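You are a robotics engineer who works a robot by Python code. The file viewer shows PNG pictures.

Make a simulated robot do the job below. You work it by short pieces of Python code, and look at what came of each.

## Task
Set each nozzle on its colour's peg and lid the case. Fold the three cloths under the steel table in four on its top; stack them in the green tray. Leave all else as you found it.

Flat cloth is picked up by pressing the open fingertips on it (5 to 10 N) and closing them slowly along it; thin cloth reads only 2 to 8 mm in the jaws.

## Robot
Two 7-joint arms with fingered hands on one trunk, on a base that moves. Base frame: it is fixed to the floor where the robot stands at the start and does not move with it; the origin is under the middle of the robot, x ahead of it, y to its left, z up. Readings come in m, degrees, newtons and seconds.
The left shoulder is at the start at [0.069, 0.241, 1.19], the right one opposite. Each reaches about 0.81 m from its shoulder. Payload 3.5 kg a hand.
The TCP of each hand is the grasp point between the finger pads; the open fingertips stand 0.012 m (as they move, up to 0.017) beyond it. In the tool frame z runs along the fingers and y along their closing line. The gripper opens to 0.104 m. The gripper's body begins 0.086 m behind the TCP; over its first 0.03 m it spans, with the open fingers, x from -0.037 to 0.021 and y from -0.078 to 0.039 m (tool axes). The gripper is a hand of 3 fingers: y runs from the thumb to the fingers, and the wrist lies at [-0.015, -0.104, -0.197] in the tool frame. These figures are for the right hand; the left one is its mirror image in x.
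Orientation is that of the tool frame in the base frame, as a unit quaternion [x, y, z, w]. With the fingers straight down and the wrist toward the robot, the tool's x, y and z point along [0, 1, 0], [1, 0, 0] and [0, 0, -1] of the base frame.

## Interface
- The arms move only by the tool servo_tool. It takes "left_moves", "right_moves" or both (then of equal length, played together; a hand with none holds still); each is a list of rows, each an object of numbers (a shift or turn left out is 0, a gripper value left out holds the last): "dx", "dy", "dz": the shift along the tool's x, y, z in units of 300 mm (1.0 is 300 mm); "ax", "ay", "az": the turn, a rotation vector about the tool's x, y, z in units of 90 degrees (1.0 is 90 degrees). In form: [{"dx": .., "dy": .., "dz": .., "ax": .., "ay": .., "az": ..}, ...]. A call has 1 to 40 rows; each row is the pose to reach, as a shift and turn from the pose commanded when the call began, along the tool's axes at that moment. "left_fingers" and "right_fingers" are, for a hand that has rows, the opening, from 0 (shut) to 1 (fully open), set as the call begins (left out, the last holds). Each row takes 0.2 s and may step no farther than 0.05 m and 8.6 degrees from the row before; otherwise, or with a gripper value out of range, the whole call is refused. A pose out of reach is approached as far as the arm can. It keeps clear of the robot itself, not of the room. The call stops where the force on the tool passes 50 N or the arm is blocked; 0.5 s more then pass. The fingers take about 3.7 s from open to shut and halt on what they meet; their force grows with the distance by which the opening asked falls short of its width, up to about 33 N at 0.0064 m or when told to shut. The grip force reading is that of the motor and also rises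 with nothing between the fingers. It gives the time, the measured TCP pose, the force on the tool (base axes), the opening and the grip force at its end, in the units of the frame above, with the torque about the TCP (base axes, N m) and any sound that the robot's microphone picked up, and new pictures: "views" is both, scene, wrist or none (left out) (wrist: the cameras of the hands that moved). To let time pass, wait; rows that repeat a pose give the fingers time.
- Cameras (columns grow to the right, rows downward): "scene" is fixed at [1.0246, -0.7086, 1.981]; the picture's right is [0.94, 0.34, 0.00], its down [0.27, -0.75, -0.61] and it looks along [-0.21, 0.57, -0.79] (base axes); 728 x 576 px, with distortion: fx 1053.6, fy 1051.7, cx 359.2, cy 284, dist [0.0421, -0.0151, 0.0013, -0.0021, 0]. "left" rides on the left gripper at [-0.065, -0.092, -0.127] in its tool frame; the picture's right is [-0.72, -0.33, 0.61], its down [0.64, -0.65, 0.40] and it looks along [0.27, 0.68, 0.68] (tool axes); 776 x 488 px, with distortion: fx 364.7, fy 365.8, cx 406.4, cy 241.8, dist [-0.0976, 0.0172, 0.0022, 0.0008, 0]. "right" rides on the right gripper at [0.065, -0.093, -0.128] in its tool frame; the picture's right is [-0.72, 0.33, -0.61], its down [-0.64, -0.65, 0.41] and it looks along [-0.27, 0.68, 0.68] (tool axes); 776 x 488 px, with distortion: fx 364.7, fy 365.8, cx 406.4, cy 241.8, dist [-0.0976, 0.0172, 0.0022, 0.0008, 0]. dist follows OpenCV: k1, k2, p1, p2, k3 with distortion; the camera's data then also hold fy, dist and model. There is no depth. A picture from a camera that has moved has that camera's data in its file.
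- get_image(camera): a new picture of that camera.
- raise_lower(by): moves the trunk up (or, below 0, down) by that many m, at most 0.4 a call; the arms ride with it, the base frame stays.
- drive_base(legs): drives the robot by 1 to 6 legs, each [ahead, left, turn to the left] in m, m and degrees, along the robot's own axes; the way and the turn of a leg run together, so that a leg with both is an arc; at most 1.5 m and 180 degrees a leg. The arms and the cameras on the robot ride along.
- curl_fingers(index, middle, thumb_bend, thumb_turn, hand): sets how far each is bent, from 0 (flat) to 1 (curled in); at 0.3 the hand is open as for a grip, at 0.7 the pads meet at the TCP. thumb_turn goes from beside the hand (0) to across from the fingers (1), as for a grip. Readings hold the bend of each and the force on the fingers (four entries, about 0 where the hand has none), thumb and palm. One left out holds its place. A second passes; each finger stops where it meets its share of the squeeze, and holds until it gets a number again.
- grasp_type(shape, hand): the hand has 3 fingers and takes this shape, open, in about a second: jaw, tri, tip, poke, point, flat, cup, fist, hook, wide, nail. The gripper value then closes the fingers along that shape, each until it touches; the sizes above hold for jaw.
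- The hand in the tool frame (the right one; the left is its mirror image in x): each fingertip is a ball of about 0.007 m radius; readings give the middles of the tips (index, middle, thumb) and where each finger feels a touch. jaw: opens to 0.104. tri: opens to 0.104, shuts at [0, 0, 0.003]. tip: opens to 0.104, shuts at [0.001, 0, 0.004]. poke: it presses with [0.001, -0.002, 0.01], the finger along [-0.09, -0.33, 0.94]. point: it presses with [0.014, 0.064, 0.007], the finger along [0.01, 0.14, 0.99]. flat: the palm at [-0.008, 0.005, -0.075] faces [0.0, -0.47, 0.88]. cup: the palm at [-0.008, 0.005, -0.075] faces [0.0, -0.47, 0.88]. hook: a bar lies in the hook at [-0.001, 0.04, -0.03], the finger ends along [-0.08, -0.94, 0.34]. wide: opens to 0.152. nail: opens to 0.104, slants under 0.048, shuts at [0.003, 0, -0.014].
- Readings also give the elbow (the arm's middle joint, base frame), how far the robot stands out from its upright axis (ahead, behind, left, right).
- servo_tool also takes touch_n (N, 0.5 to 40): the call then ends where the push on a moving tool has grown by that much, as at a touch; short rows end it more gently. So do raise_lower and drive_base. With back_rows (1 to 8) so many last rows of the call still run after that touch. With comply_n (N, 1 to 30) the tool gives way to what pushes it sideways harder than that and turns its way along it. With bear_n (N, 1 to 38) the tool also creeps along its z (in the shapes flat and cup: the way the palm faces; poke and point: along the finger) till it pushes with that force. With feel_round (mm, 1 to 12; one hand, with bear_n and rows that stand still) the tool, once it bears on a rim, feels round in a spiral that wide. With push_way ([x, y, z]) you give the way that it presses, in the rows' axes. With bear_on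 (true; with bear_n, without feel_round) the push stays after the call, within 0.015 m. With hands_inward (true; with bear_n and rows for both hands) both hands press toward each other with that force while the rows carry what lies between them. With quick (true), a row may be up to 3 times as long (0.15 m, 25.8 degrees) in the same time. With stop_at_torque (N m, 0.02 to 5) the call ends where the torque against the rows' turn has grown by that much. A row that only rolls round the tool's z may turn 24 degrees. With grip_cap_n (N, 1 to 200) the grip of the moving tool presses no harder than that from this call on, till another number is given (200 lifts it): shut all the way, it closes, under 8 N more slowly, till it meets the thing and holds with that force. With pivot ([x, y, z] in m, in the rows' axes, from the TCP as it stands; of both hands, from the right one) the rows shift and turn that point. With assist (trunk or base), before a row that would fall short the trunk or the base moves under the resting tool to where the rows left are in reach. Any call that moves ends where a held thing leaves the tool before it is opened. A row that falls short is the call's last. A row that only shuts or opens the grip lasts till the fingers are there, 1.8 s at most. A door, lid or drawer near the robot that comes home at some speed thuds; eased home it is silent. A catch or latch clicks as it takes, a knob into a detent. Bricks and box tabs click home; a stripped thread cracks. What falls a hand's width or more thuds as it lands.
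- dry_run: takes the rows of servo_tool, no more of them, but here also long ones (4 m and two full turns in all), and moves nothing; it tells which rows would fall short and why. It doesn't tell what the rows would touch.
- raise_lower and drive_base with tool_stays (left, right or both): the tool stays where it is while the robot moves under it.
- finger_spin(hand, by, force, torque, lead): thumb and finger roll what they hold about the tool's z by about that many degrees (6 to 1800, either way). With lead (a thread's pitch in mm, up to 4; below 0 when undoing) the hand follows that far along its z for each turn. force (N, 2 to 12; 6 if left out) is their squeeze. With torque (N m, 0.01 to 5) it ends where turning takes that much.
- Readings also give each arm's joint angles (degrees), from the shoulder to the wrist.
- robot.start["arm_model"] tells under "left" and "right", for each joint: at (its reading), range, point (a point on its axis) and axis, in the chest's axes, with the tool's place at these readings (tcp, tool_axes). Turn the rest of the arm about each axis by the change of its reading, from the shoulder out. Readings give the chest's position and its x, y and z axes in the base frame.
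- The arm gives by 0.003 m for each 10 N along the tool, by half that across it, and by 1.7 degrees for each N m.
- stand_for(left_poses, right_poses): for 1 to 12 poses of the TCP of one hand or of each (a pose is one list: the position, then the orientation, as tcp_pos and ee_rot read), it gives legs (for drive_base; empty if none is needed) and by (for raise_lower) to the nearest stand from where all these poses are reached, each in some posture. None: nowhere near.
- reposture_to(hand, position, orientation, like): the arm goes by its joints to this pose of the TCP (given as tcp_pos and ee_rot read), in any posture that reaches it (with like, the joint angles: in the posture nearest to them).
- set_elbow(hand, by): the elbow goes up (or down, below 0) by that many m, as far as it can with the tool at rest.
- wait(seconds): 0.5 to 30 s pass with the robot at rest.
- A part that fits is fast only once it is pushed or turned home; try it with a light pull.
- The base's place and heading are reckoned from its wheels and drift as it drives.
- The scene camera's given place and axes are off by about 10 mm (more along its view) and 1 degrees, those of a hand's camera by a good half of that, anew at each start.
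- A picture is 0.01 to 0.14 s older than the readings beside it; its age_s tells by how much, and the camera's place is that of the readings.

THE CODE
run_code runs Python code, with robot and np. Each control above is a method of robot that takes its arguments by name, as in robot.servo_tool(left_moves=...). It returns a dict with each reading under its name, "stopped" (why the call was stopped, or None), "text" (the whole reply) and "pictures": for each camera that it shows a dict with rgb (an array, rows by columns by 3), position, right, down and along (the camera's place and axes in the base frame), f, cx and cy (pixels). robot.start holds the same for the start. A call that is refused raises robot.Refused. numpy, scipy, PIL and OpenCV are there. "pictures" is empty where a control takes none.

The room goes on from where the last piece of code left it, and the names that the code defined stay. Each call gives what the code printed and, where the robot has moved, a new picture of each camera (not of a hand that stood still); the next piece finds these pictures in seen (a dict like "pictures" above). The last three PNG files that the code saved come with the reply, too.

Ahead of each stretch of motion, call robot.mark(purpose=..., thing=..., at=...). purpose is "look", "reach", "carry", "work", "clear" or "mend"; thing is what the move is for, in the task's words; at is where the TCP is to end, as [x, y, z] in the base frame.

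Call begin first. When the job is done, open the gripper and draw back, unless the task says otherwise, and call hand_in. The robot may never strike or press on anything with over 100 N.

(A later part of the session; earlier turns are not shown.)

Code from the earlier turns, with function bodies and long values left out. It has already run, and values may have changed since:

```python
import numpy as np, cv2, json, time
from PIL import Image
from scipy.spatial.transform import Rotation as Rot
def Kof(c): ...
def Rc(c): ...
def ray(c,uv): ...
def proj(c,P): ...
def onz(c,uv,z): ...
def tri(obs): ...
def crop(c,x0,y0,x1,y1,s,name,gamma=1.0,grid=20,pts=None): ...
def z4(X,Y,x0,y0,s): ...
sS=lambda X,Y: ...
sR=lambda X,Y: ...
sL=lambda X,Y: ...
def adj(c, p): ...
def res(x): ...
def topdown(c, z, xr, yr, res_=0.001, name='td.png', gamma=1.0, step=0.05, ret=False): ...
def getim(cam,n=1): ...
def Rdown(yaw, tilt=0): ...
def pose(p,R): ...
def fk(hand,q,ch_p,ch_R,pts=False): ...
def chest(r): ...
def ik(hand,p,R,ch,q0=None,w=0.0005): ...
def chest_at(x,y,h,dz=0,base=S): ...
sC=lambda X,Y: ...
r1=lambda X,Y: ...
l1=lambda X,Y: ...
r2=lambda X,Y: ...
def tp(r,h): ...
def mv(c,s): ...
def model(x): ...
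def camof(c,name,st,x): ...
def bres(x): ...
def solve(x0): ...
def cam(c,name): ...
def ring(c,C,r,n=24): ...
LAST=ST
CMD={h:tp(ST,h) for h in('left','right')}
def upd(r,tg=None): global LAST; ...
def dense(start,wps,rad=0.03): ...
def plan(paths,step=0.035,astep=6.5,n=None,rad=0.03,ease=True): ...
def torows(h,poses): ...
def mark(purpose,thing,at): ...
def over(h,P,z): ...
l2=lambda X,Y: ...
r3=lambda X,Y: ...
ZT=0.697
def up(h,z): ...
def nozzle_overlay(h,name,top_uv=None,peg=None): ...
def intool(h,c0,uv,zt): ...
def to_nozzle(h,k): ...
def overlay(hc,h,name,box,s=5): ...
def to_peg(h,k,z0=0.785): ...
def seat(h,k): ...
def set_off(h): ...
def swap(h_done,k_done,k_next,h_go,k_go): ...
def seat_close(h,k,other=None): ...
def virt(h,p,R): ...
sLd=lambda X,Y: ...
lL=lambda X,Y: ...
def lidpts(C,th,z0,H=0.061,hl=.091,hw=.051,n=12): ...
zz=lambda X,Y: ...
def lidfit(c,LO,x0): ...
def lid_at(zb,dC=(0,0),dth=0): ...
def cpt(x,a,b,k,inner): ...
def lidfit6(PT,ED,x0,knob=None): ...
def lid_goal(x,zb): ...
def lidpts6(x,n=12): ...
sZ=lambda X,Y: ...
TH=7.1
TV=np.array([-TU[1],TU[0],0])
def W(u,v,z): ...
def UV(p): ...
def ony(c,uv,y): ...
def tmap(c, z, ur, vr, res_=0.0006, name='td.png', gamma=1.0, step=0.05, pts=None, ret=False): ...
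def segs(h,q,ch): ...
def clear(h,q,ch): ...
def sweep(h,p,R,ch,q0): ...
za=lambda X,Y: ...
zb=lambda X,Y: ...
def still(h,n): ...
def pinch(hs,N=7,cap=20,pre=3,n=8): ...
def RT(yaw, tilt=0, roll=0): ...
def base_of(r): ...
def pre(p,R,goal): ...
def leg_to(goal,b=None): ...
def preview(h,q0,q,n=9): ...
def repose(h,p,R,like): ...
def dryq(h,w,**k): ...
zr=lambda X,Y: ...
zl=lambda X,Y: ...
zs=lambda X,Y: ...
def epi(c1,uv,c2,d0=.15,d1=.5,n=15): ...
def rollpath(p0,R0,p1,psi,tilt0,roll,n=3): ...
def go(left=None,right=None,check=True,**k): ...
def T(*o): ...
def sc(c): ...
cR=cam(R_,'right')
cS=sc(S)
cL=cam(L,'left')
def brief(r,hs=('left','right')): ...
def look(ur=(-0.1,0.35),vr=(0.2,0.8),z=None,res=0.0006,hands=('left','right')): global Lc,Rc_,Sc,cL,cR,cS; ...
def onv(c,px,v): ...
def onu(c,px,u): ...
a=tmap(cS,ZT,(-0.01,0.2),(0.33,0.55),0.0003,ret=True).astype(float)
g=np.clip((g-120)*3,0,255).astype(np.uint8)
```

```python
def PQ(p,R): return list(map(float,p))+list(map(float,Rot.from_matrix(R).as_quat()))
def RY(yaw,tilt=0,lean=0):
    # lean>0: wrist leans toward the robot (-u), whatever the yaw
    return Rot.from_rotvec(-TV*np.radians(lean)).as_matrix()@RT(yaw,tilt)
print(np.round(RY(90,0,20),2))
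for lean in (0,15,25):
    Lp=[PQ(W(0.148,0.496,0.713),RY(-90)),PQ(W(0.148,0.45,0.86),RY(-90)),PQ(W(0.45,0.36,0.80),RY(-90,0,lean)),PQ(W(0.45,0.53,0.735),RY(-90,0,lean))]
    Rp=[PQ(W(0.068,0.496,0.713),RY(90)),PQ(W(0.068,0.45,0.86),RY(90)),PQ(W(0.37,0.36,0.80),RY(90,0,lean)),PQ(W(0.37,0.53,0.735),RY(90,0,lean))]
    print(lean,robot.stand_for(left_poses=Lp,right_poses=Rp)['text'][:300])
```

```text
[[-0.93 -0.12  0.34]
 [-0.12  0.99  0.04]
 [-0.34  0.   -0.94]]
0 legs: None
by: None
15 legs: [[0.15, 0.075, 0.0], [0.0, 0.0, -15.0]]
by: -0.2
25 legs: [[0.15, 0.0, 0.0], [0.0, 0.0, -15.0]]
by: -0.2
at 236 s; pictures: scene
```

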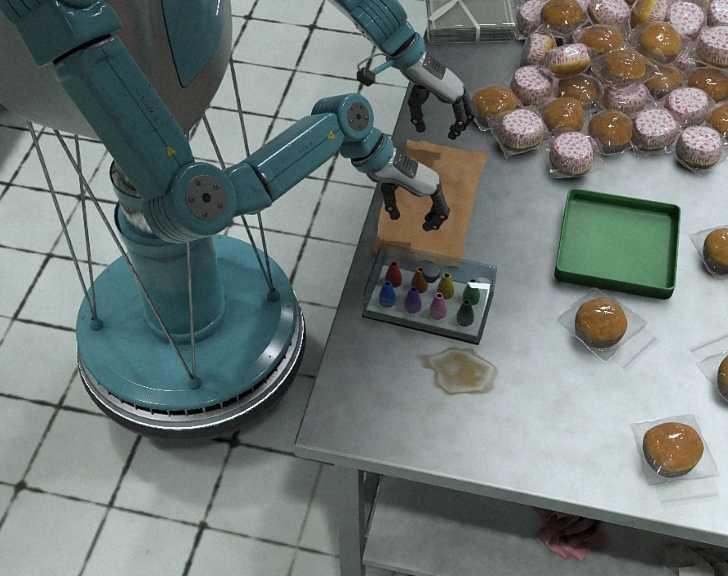

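```python
def chm(u,v,z,hd=0):
    pit=np.interp(z,[0.908,1.05,1.193,1.238],[28,16,7.9,5.9]); ah=np.interp(z,[0.908,1.05,1.193,1.238],[0.168,0.098,0.05,0.0395])
    Rz=Rot.from_euler('z',TH+hd,degrees=True).as_matrix()
    return W(u,v,z)+Rz[:,0]*ah, Rz@Rot.from_euler('y',pit,degrees=True).as_matrix()
print(robot.start['chest position'],robot.start['chest axes'],UV(np.array([*LAST['robot x, y, heading'][:2],0])))
for bu,cz in((-0.27,1.05),(-0.26,1.10),(-0.26,1.0)):
  ch=chm(bu,0.48,cz)
  for far in('left','right'):
    out=[]
    for h,yw in(('left',-90),('right',90)):
        du=0.08 if h==far else 0
        q=np.array(LAST[h+'_joint angles'])
        for (u,v,z,ln) in[(0.068,0.496,0.713,0),(0.068,0.45,0.86,0),(0.068,0.58,0.72,0),(0.365,0.36,0.82,20),(0.365,0.53,0.735,20)]:
            q,e,ea=ik(h,W(u+du,v,z),RY(yw,0,ln),ch,q)
            out.append((h[0],round(e,3),int(q[3]),int(q[5]),clear(h,q,ch)[0]))
    print(bu,cz,far,out)
```

```text
[0.0497, 0.0, 1.193] [[0.9904, 0.0, -0.1379], [0.0, 1.0, 0.0], [0.1379, 0.0, 0.9904]] [-0.3929  0.4815  0.    ]
-0.27 1.05 left [('l', np.float64(0.0), 114, -84, 0.041), ('l', np.float64(0.0), 115, -99, 0.108), ('l', np.float64(0.0), 119, -85, 0.048), ('l', np.float64(0.004), 11, -54, 0.142), ('l', np.float64(0.003), 3, -63, 0.059), ('r', np.float64(0.0), 126, -64, 0.041), ('r', np.float64(0.0), 138, -74, 0.188), ('r', np.float64(0.0), 115, -65, 0.048), ('r', np.float64(0.0), 85, -67, 0.144), ('r', np.float64(0.0), 67, -55, 0.059)]
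-0.27 1.05 right [('l', np.float64(0.0), 130, -80, 0.041), ('l', np.float64(0.0), 132, -99, 0.103), ('l', np.float64(0.0), 136, -75, 0.048), ('l', np.float64(0.0), 59, -67, 0.144), ('l', np.float64(0.0), 78, -66, 0.059), ('r', np.float64(0.0), 111, -68, 0.041), ('r', np.float64(0.0), 121, -81, 0.174), ('r', np.float64(0.0), 100, -67, 0.048), ('r', np.float64(0.0), 52, -71, 0.144), ('r', np.float64(0.001), 11, -52, 0.059)]
-0.26 1.1 left [('l', np.float64(0.0), 107, -76, 0.041), ('l', np.float64(0.0), 113, -93, 0.137), ('l', np.float64(0.0), 112, -77, 0.048), ('l', np.float64(0.008), 11, -47, 0.141), ('l', np.float64(0.0), 11, -57, 0.059), ('r', np.float64(0.0), 119, -54, 0.041), ('r', np.float64(0.0), 136, -66, 0.188), ('r', np.float64(0.0), 109, -57, 0.048), ('r', np.float64(0.0), 80, -60, 0.144), ('r', np.float64(0.0), 58, -48, 0.059)]
-0.26 1.1 right [('l', np.float64(0.0), 123, -71, 0.041), ('l', np.float64(0.0), 130, -92, 0.132), ('l', np.float64(0.0), 128, -66, 0.048), ('l', np.float64(0.0), 54, -60, 0.144), ('l', np.float64(0.0), 70, -59, 0.059), ('r', np.float64(0.0), 104, -60, 0.041), ('r', np.float64(0.0), 119, -74, 0.188), ('r', np.float64(0.0), 94, -60, 0.048), ('r', np.float64(0.0), 45, -66, 0.144), ('r', np.float64(0.006), 11, -42, 0.058)]
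-0.26 1.0 left [('l', np.float64(0.0), 125, -91, 0.002), ('l', np.float64(0.0), 121, -105, 0.082), ('l', np.float64(0.0), 130, -92, 0.011), ('l', np.float64(0.0), 34, -68, 0.144), ('l', np.float64(0.0), 64, -74, 0.059), ('r', np.float64(0.0), 137, -74, 0.041), ('r', np.float64(0.0), 142, -43, 0.188), ('r', np.float64(0.0), 124, -47, 0.048), ('r', np.float64(0.0), 96, -56, 0.144), ('r', np.float64(0.0), 82, -47, 0.059)]
-0.26 1.0 right [('l', np.float64(0.0), 140, -90, -0.003), ('l', np.float64(0.0), 136, -106, 0.082), ('l', np.float64(0.004), 142, -79, 0.047), ('l', np.float64(0.0), 72, -72, 0.144), ('l', np.float64(0.0), 92, -69, 0.059), ('r', np.float64(0.0), 122, -74, 0.041), ('r', np.float64(0.0), 127, -86, 0.143), ('r', np.float64(0.0), 111, -73, 0.048), ('r', np.float64(0.0), 68, -76, 0.144), ('r', np.float64(0.0), 51, -61, 0.059)]
at 236 s; pictures: none, as the robot has not moved
```

```python
g=W(-0.255,0.42,0); lg=leg_to([g[0],g[1],TH]); print(lg)
mark('reach','orange cloth',CMD['left'][0])
r=robot.drive_base(legs=lg if isinstance(lg[0],(list,tuple)) else [lg],tool_stays='both');upd(r);brief(r);print(r['robot x, y, heading'],r['left_elbow'],r['right_elbow'])
r=robot.raise_lower(by=-0.17,tool_stays='both');upd(r);brief(r);print(r['chest position'],r['chest axes'],UV(np.array(r['left_elbow'])),UV(np.array(r['right_elbow'])))
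look()
```

```text
[0.138011338899308, -0.061214620718846466, 0.19999999999998863]
t 239.8 stopped: None
  left uv [0.0829 0.5884 0.7758] F [0.2, 0.2, 0.3] gap 0.0361 grip 0.1 q [  1.  36. -44. 124.  -9. -72.  56.]
  right uv [0.0829 0.3919 0.7722] F [0.0, -0.4, -0.2] gap 0.0342 grip 0.1 q [ 31.  21. -81. 112.  -8. -89.  82.]
[0.3744, 0.3288, 7.4] [0.375, 0.73, 0.979] [0.597, 0.032, 0.973]
t 241.6 stopped: None
  left uv [0.0831 0.5885 0.7765] F [0.3, -0.5, 0.4] gap 0.0361 grip 0.1 q [  4.  37. -41. 141.  -6. -88.  53.]
  right uv [0.0829 0.3915 0.773 ] F [-0.4, -0.4, -0.5] gap 0.0342 grip 0.1 q [  36.   19.  -78.  127.   -7. -105.   77.]
[0.4316, 0.3337, 1.1615] [[0.9778, 0.1281, -0.1657], [-0.1299, 0.9915, 0.0], [0.1643, 0.0215, 0.9862]] [-0.1782  0.8269  0.906 ] [-0.0383  0.105   0.897 ]
at 242 s; pictures: scene, td.png, lr.png
```

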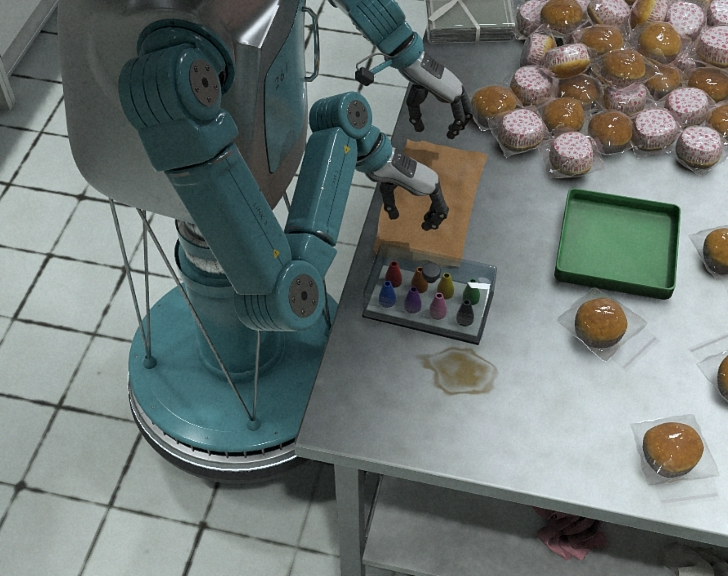

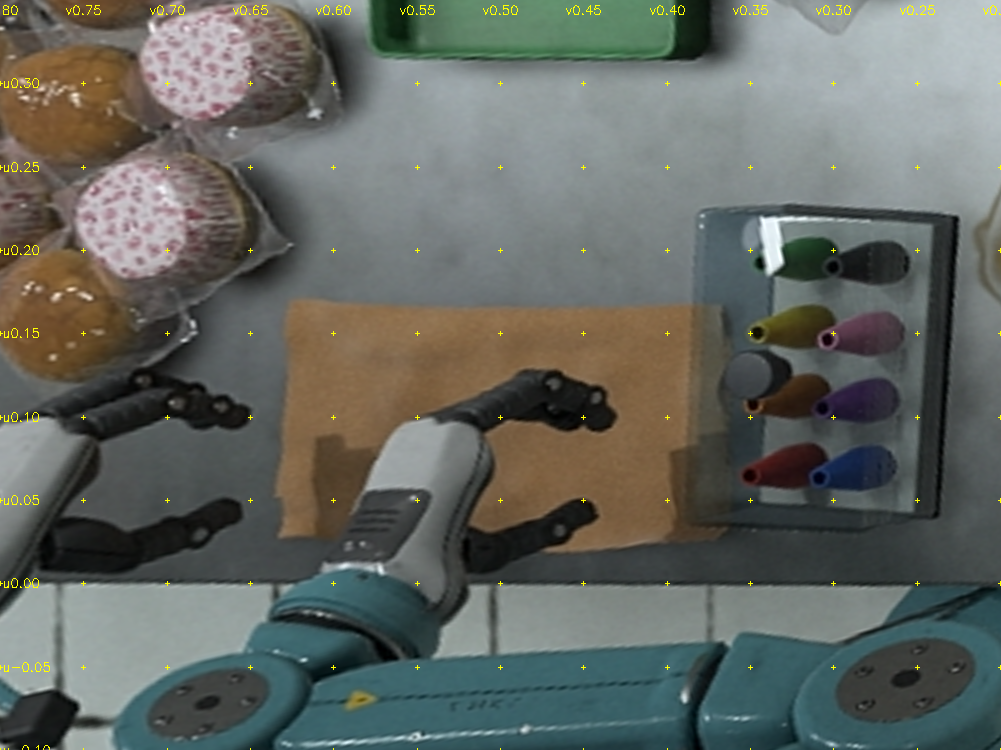

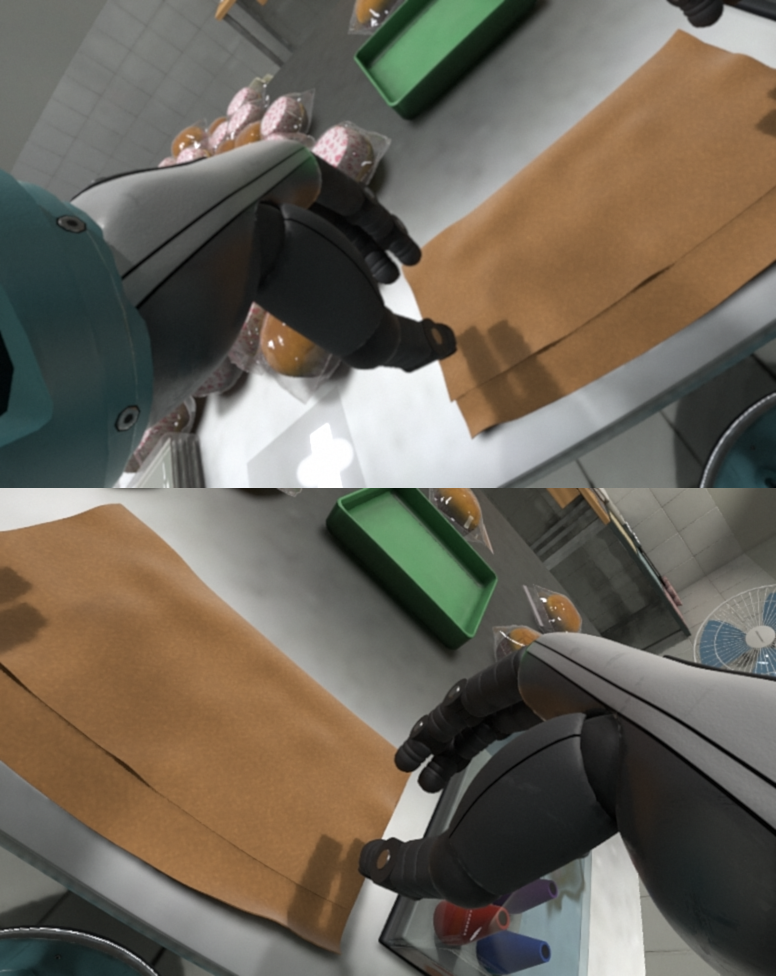

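```python
print([UV(onz(cL,p,0.699)) for p in [(451,402),(472,437),(403,275)]],[UV(onz(cR,p,0.699)) for p in [(342,462),(355,420),(410,285)]])
wl=[(W(0.135,0.555,0.775),RT(-65)),(W(0.146,0.496,0.745),RT(-90))]
wr=[(W(0.066,0.435,0.775),RT(65)),(W(0.064,0.496,0.745),RT(90))]
go(left=wl,right=wr,dry=True,astep=7.5)
```

```text
[array([0.0563, 0.6307, 0.699 ]), array([0.0321, 0.6272, 0.699 ]), array([0.1629, 0.6253, 0.699 ])] [array([0.0348, 0.3534, 0.699 ]), array([0.0573, 0.3562, 0.699 ]), array([0.1608, 0.3585, 0.699 ])]
dry 14 every row is in reach
left fingertips at the last pose, as now bent (base frame): [[0.756, 0.426, 0.743], [0.772, 0.429, 0.743], [0.755, 0.48, 0.743]]
right fingertips at the last pose, as now bent (base frame): [[0.666, 0.466, 0.739], [0.683, 0.469, 0.739], [0.679, 0.416, 0.74]]
at 242 s; pictures: scene
```

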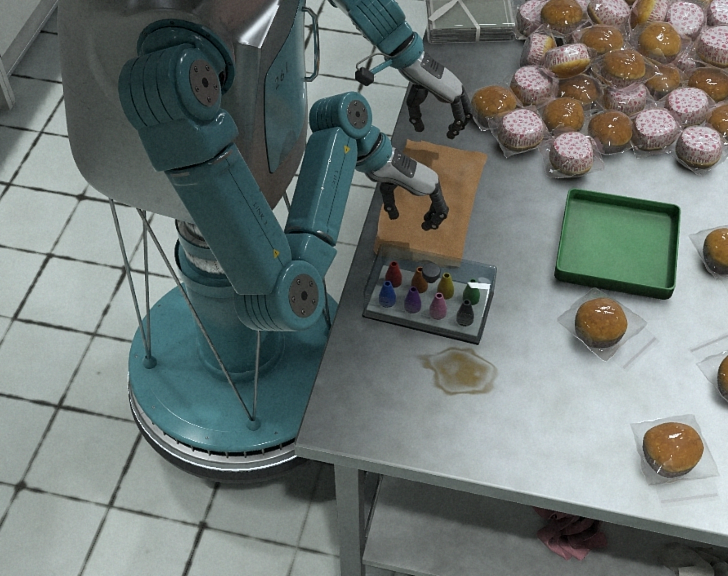

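```python
mark('reach','orange cloth',W(0.148,0.493,0.716))
wl=[(W(0.137,0.555,0.775),RT(-65)),(W(0.149,0.493,0.742),RT(-90))]
wr=[(W(0.068,0.435,0.775),RT(65)),(W(0.068,0.493,0.742),RT(90))]
r=go(left=wl,right=wr,astep=7.5,lf=0.45,rf=0.45)
look()
```

```text
t 244.9 stopped: None
  left uv [0.1477 0.4927 0.7433] F [0.5, -0.5, 0.6] gap 0.0445 grip 0.1 q [ 44.  35. -60. 103.  70. -62. -41.]
  right uv [0.065  0.4927 0.7398] F [-0.2, -0.5, -0.1] gap 0.0437 grip 0.0 q [ 64.  18. -96. 106.  52. -47.   1.]
at 245 s; pictures: scene, right, left, td.png, lr.png
```

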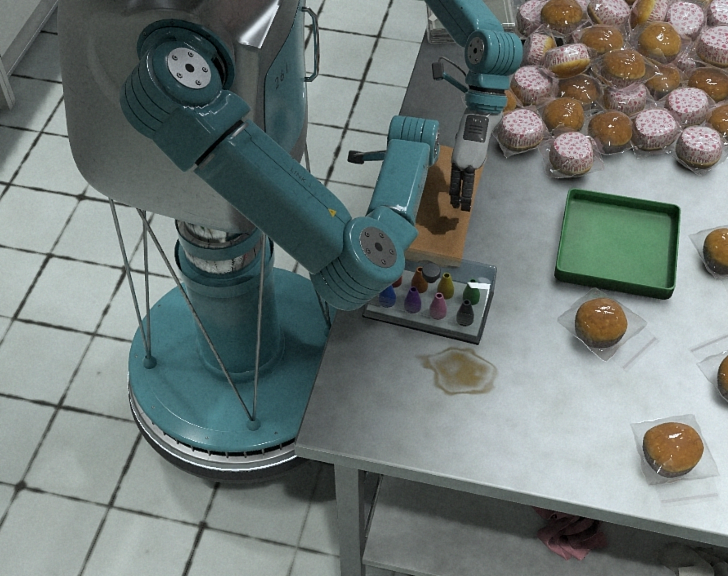

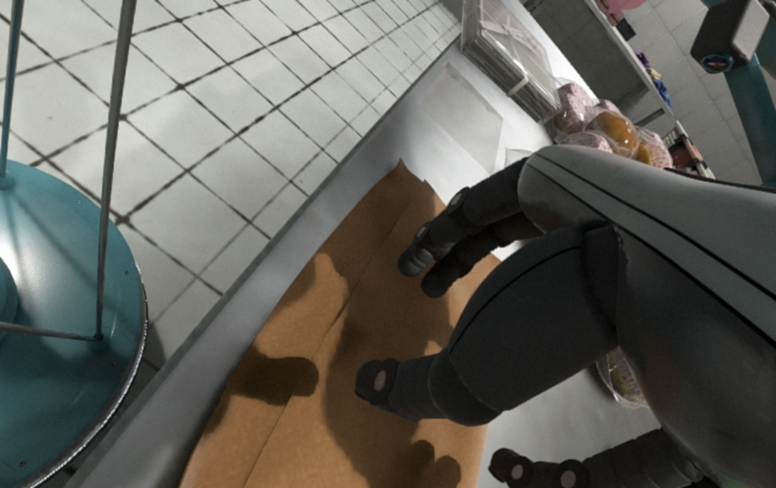

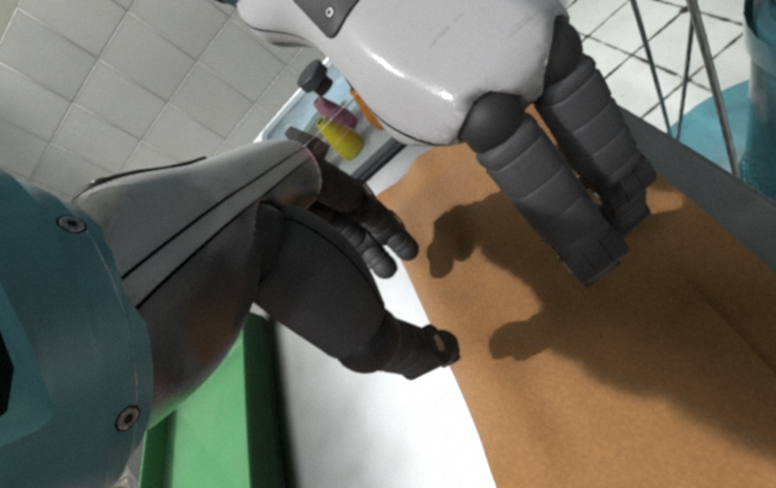

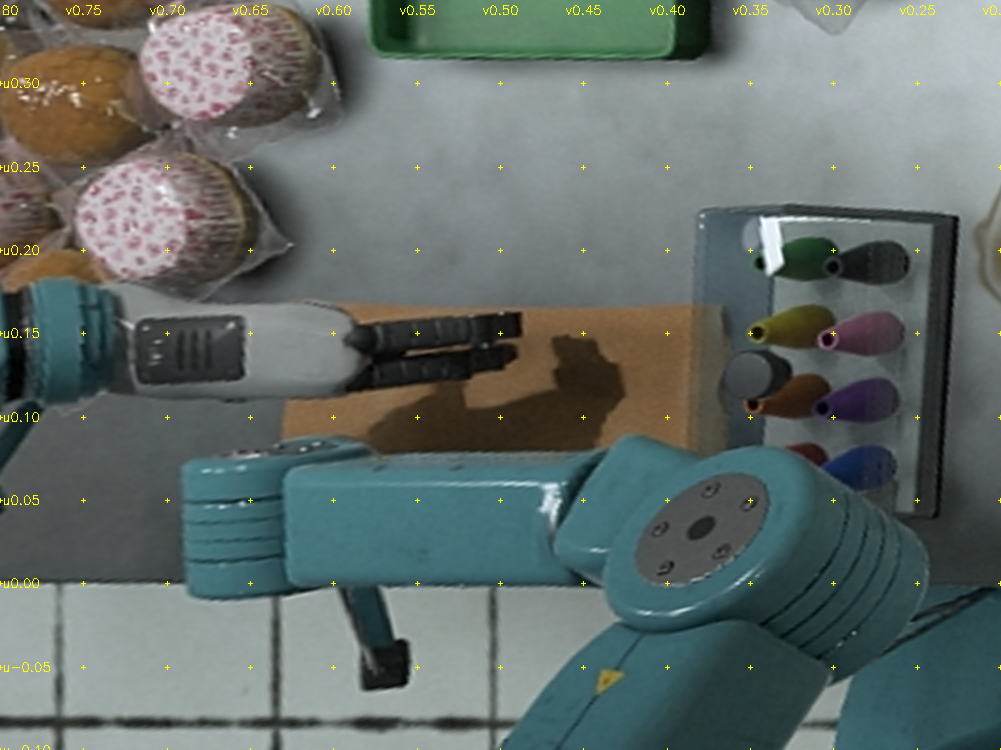

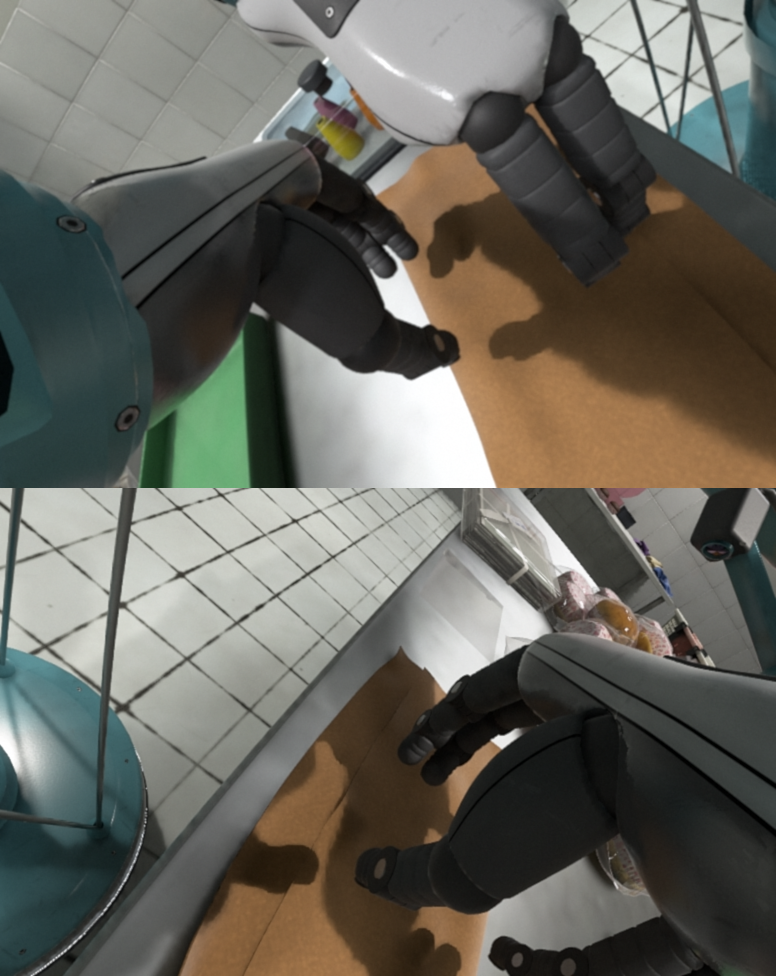

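```python
hem=[UV(onz(cR,p,0.70)) for p in [(243,487),(340,315),(410,205)]];fo=[UV(onz(cL,p,0.699)) for p in [(497,487),(455,370),(405,265)]]
print(hem,fo)
un=hem[1][0]+0.019;uf=fo[1][0]-0.021;print(un,uf)
assert 0.06<un<0.075 and 0.14<uf<0.152
r=go(left=[W(uf,0.493,0.727)],right=[W(un,0.493,0.727)],step=0.01,quiet=True)
r=go(left=[W(uf,0.493,0.705)],right=[W(un,0.493,0.705)],touch_n=4,step=0.008,ease=False)
mark('work','orange cloth',W(uf,0.493,0.74))
r=pinch(('left','right'),n=10)
r=go(left=[up('left',0.74)],right=[up('right',0.74)],step=0.01,hold=1)
print(r['left_fingertips'],r['right_fingertips'])
look()
```

```text
[array([0.0523, 0.4114, 0.7   ]), array([0.0529, 0.4953, 0.7   ]), array([0.0581, 0.598 , 0.7   ])] [array([0.1696, 0.5758, 0.699 ]), array([0.1641, 0.5176, 0.699 ]), array([0.1653, 0.4345, 0.699 ])]
0.0718815735083511 0.1431411180756117
t 247.4 stopped: stopped in row 3 (right hand): the force on the tool changed by as much as was asked; the commanded pose now lies on the row's line, as far along as the tool got
  left uv [0.1417 0.4936 0.7168] F [0.4, 0.4, 0.2] gap 0.0448 grip 0.0 q [ 42.  35. -61. 100.  69. -59. -43.]
  right uv [0.069  0.4938 0.7133] F [0.1, -0.5, 0.9] gap 0.0441 grip 0.1 q [ 62.  17. -97. 101.  52. -44.  -2.]
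t 248.5 stopped: None
  left uv [0.1425 0.4925 0.7127] F [-1.4, 1.4, 9.6] gap 0.0456 grip 0.0 q [ 42.  34. -61.  99.  69. -58. -44.]
  right uv [0.0692 0.4937 0.7125] F [-0.1, -0.8, 7.3] gap 0.0471 grip 0.1 q [ 62.  17. -97. 100.  52. -43.  -2.]
t 252.9 stopped: None
  left uv [0.1417 0.4917 0.7142] F [-0.5, -1.4, 6.7] gap 0.0 grip 20.2 q [ 42.  34. -61. 100.  69. -58. -44.]
  right uv [0.0698 0.494  0.713 ] F [1.0, 0.6, 7.0] gap 0.0 grip 19.4 q [ 62.  17. -97. 100.  52. -43.  -2.]
[[-0.0065, 0.0027, 0.0042], [0.0095, 0.0031, 0.0057], [-0.0002, -0.0124, 0.0043]]
[[0.0046, 0.0013, 0.0027], [-0.0112, 0.0029, 0.0022], [-0.0003, -0.0123, 0.0026]]
t 254.4 stopped: None
  left uv [0.1415 0.4927 0.7367] F [-1.2, -1.1, -0.4] gap 0.0 grip 19.2 q [ 43.  35. -60. 103.  69. -61. -41.]
  right uv [0.0691 0.4929 0.7366] F [1.5, 0.7, -0.3] gap 0.0 grip 20.3 q [ 63.  18. -95. 104.  52. -46.   0.]
[[-0.0065, 0.0027, 0.0042], [0.0095, 0.0031, 0.0057], [-0.0005, -0.0109, 0.004]] [[0.0046, 0.0013, 0.0027], [-0.0112, 0.0029, 0.0022], [-0.0003, -0.0123, 0.0026]]
at 254 s; pictures: scene, right, left, td.png, lr.png
```

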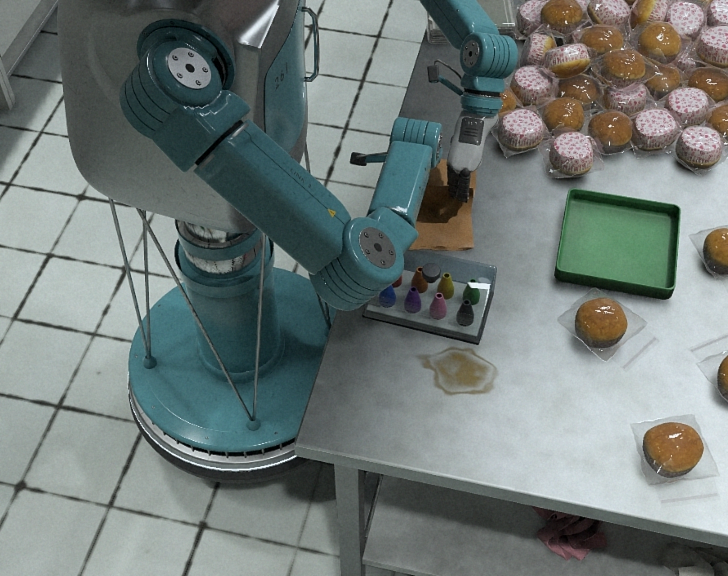

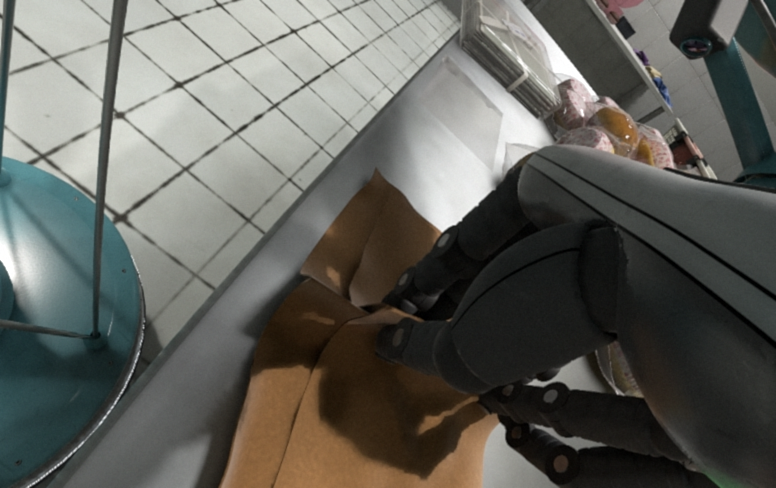

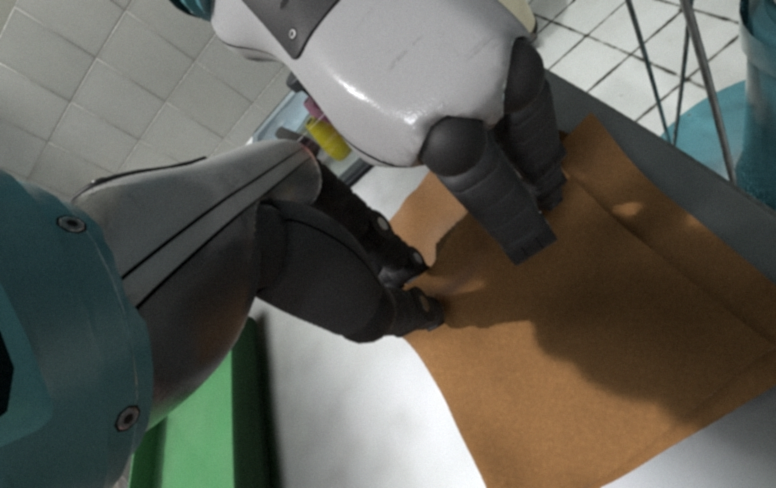

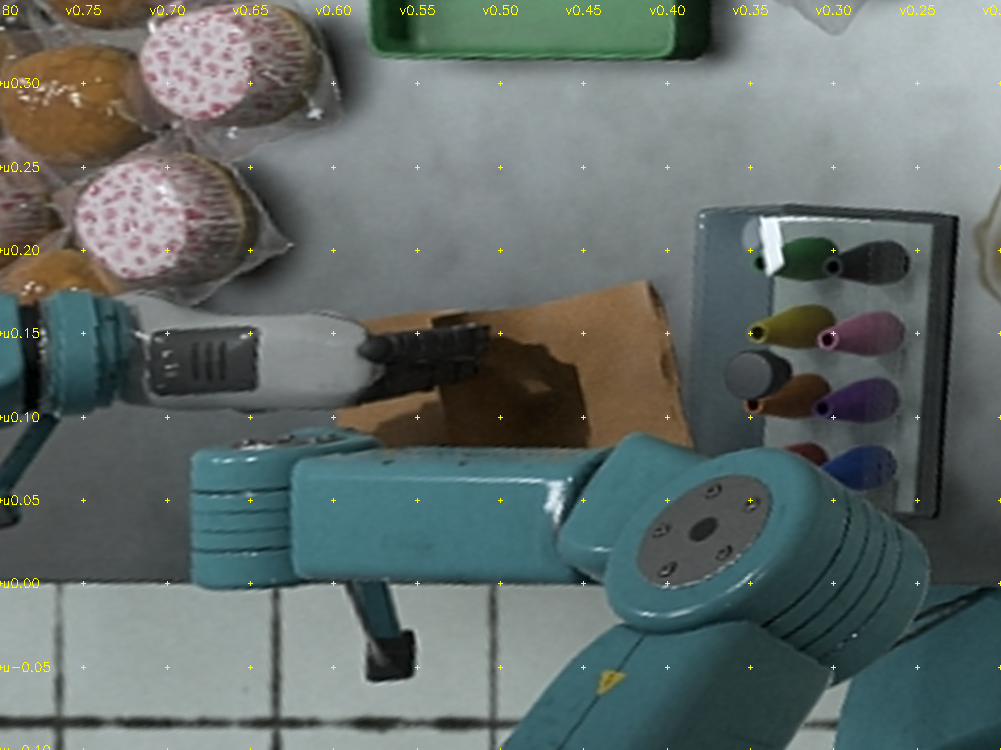

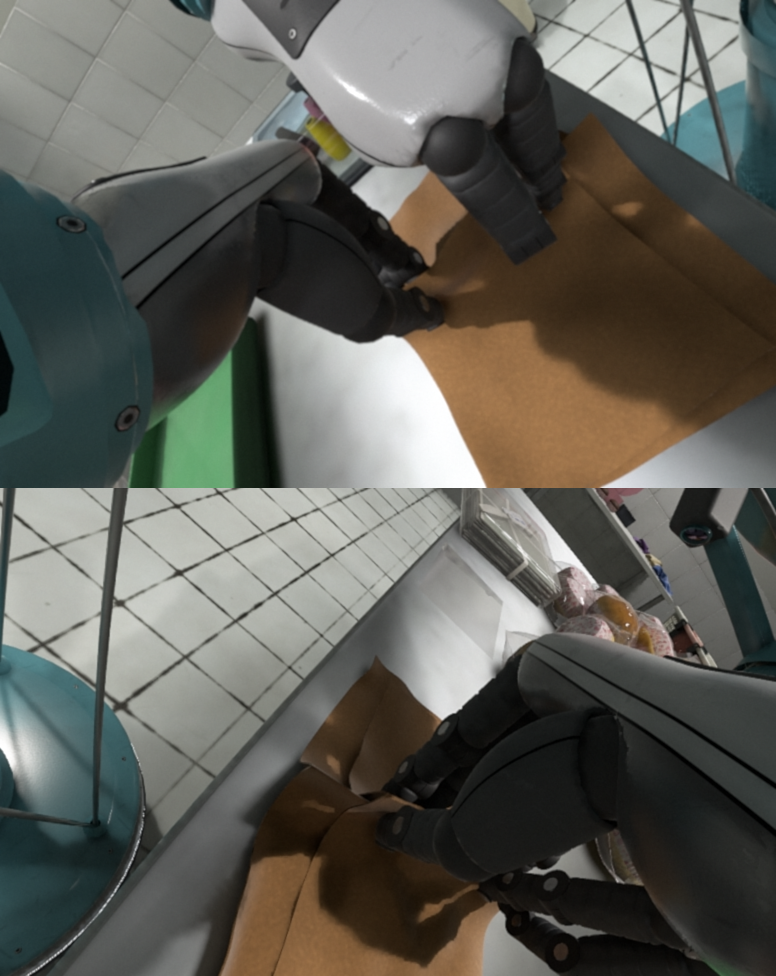

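```python
uf,un=0.143,0.070
mark('work','orange cloth',W(uf,0.43,0.862))
r=go(left=[W(uf,0.485,0.81),W(uf,0.43,0.862)],right=[W(un,0.485,0.81),W(un,0.43,0.862)],step=0.02,hold=1)
print(r['left_fingertips'],r['right_fingertips'])
look()
```

```text
t 256.8 stopped: None
  left uv [0.1427 0.4312 0.8582] F [-0.9, -0.9, -0.2] gap 0.0 grip 20.1 q [ 56.  27. -58. 113.  69. -75. -21.]
  right uv [0.0702 0.4299 0.8585] F [1.6, 0.4, -0.7] gap 0.0 grip 20.0 q [ 76.  32. -88. 126.  65. -56.   4.]
[[-0.0065, 0.0027, 0.0042], [0.0095, 0.0031, 0.0057], [-0.0005, -0.0109, 0.004]] [[0.0046, 0.0013, 0.0027], [-0.0107, 0.0036, 0.0031], [-0.0003, -0.0123, 0.0026]]
at 257 s; pictures: scene, right, left, td.png, lr.png
```

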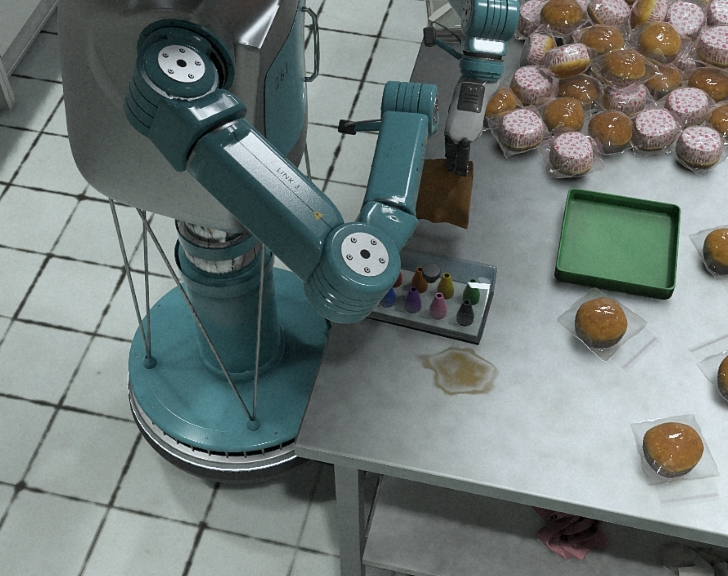

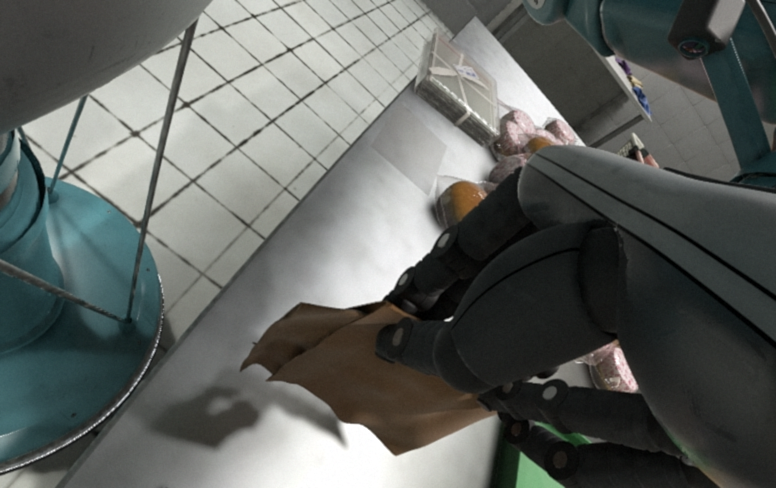

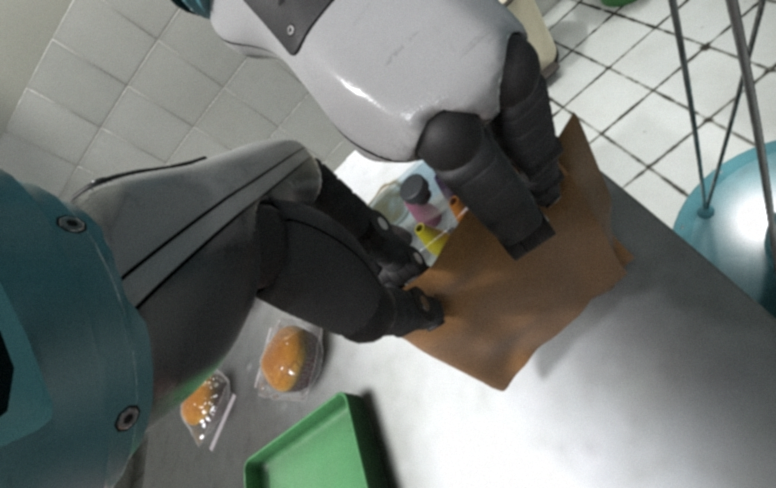

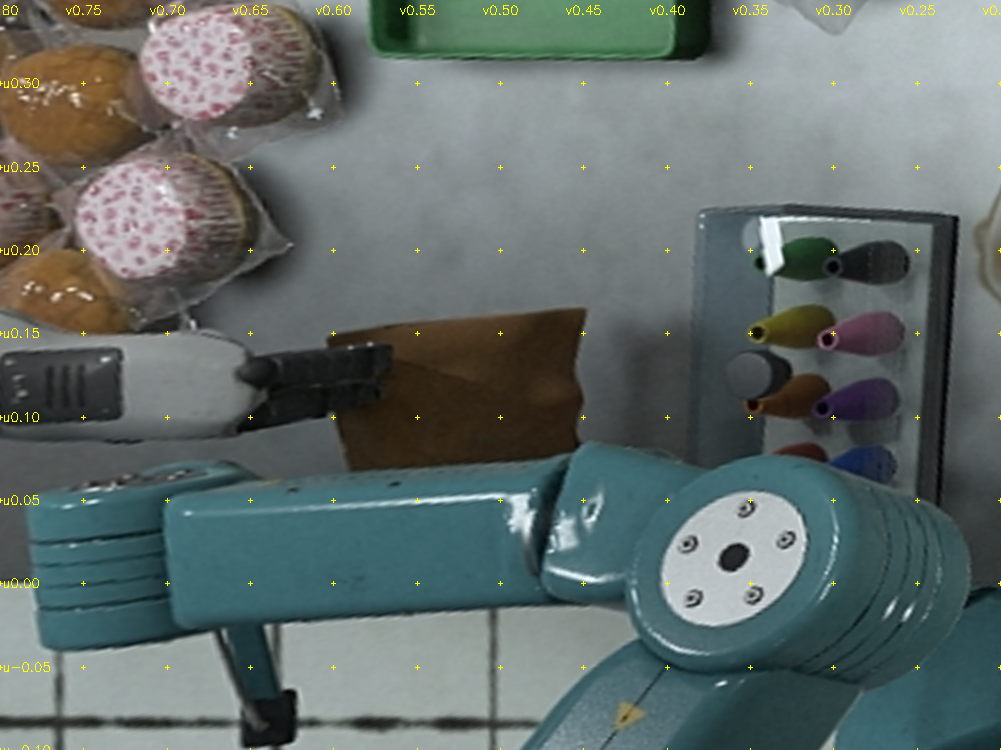

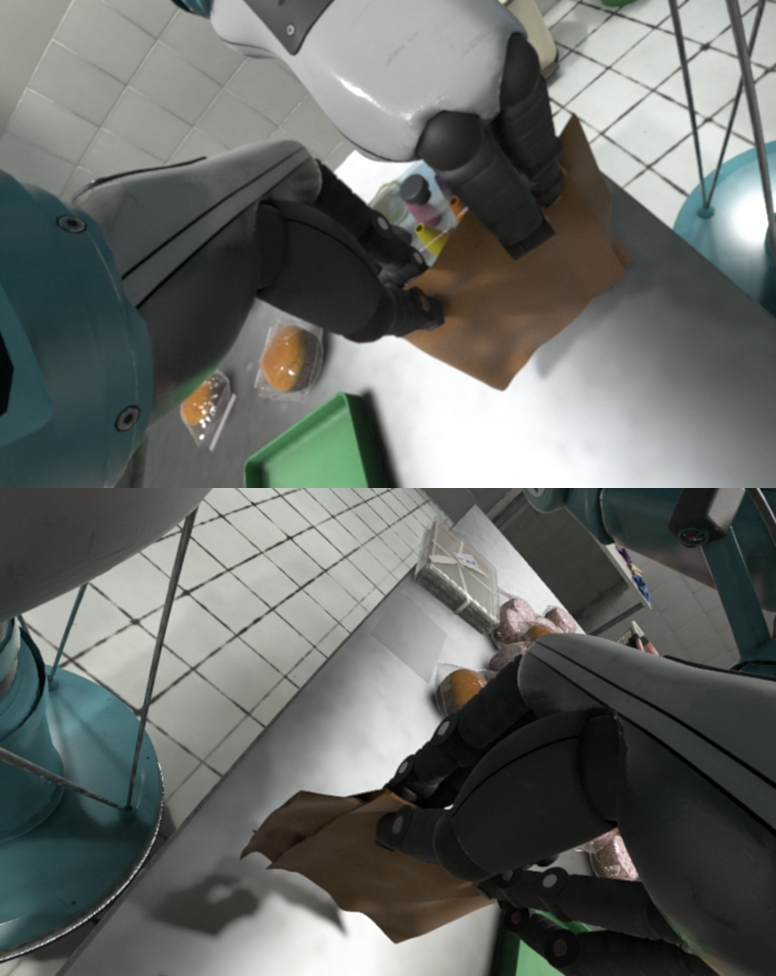

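```python
print(T((cS,(467,228)),(cR,(395,455))),T((cL,(503,390)),(cS,(467,228))),T((cL,(634,258)),(cR,(241,370))))
def both(pts,uf,un,lean=0,tl=0):
    wl=[(W(uf+p[3] if len(p)>3 else uf,p[0],p[1]),RY(-90,p[2] if len(p)>2 else 0,lean)) for p in pts]
    wr=[(W(un+p[3] if len(p)>3 else un,p[0],p[1]),RY(90,-(p[2] if len(p)>2 else 0),lean)) for p in pts]
    return dict(left=wl,right=wr)
mark('work','orange cloth',W(uf,0.585,0.724))
r=go(**both([(0.455,0.828,0),(0.50,0.81,0),(0.585,0.725,8)],uf,un),step=0.016,rad=0.02,hold=1)
look()
```

```text
(array([0.1692, 0.412 , 0.7407]), [0.0005, 0.0005]) (array([0.1706, 0.4441, 0.7067]), [0.0047, 0.0047]) (array([0.0421, 0.4169, 0.7069]), [0.0072, 0.0072])
t 260.9 stopped: None
  left uv [0.1431 0.5867 0.722 ] F [-2.5, -2.7, 1.4] gap 0.0 grip 19.7 q [ 35.  48. -51.  98.  91. -57. -67.]
  right uv [0.0697 0.5845 0.7214] F [2.4, 1.5, 0.7] gap 0.0 grip 19.8 q [ 62.  -5. -94.  82.  53. -56.   0.]
at 261 s; pictures: scene, right, left, td.png, lr.png
```

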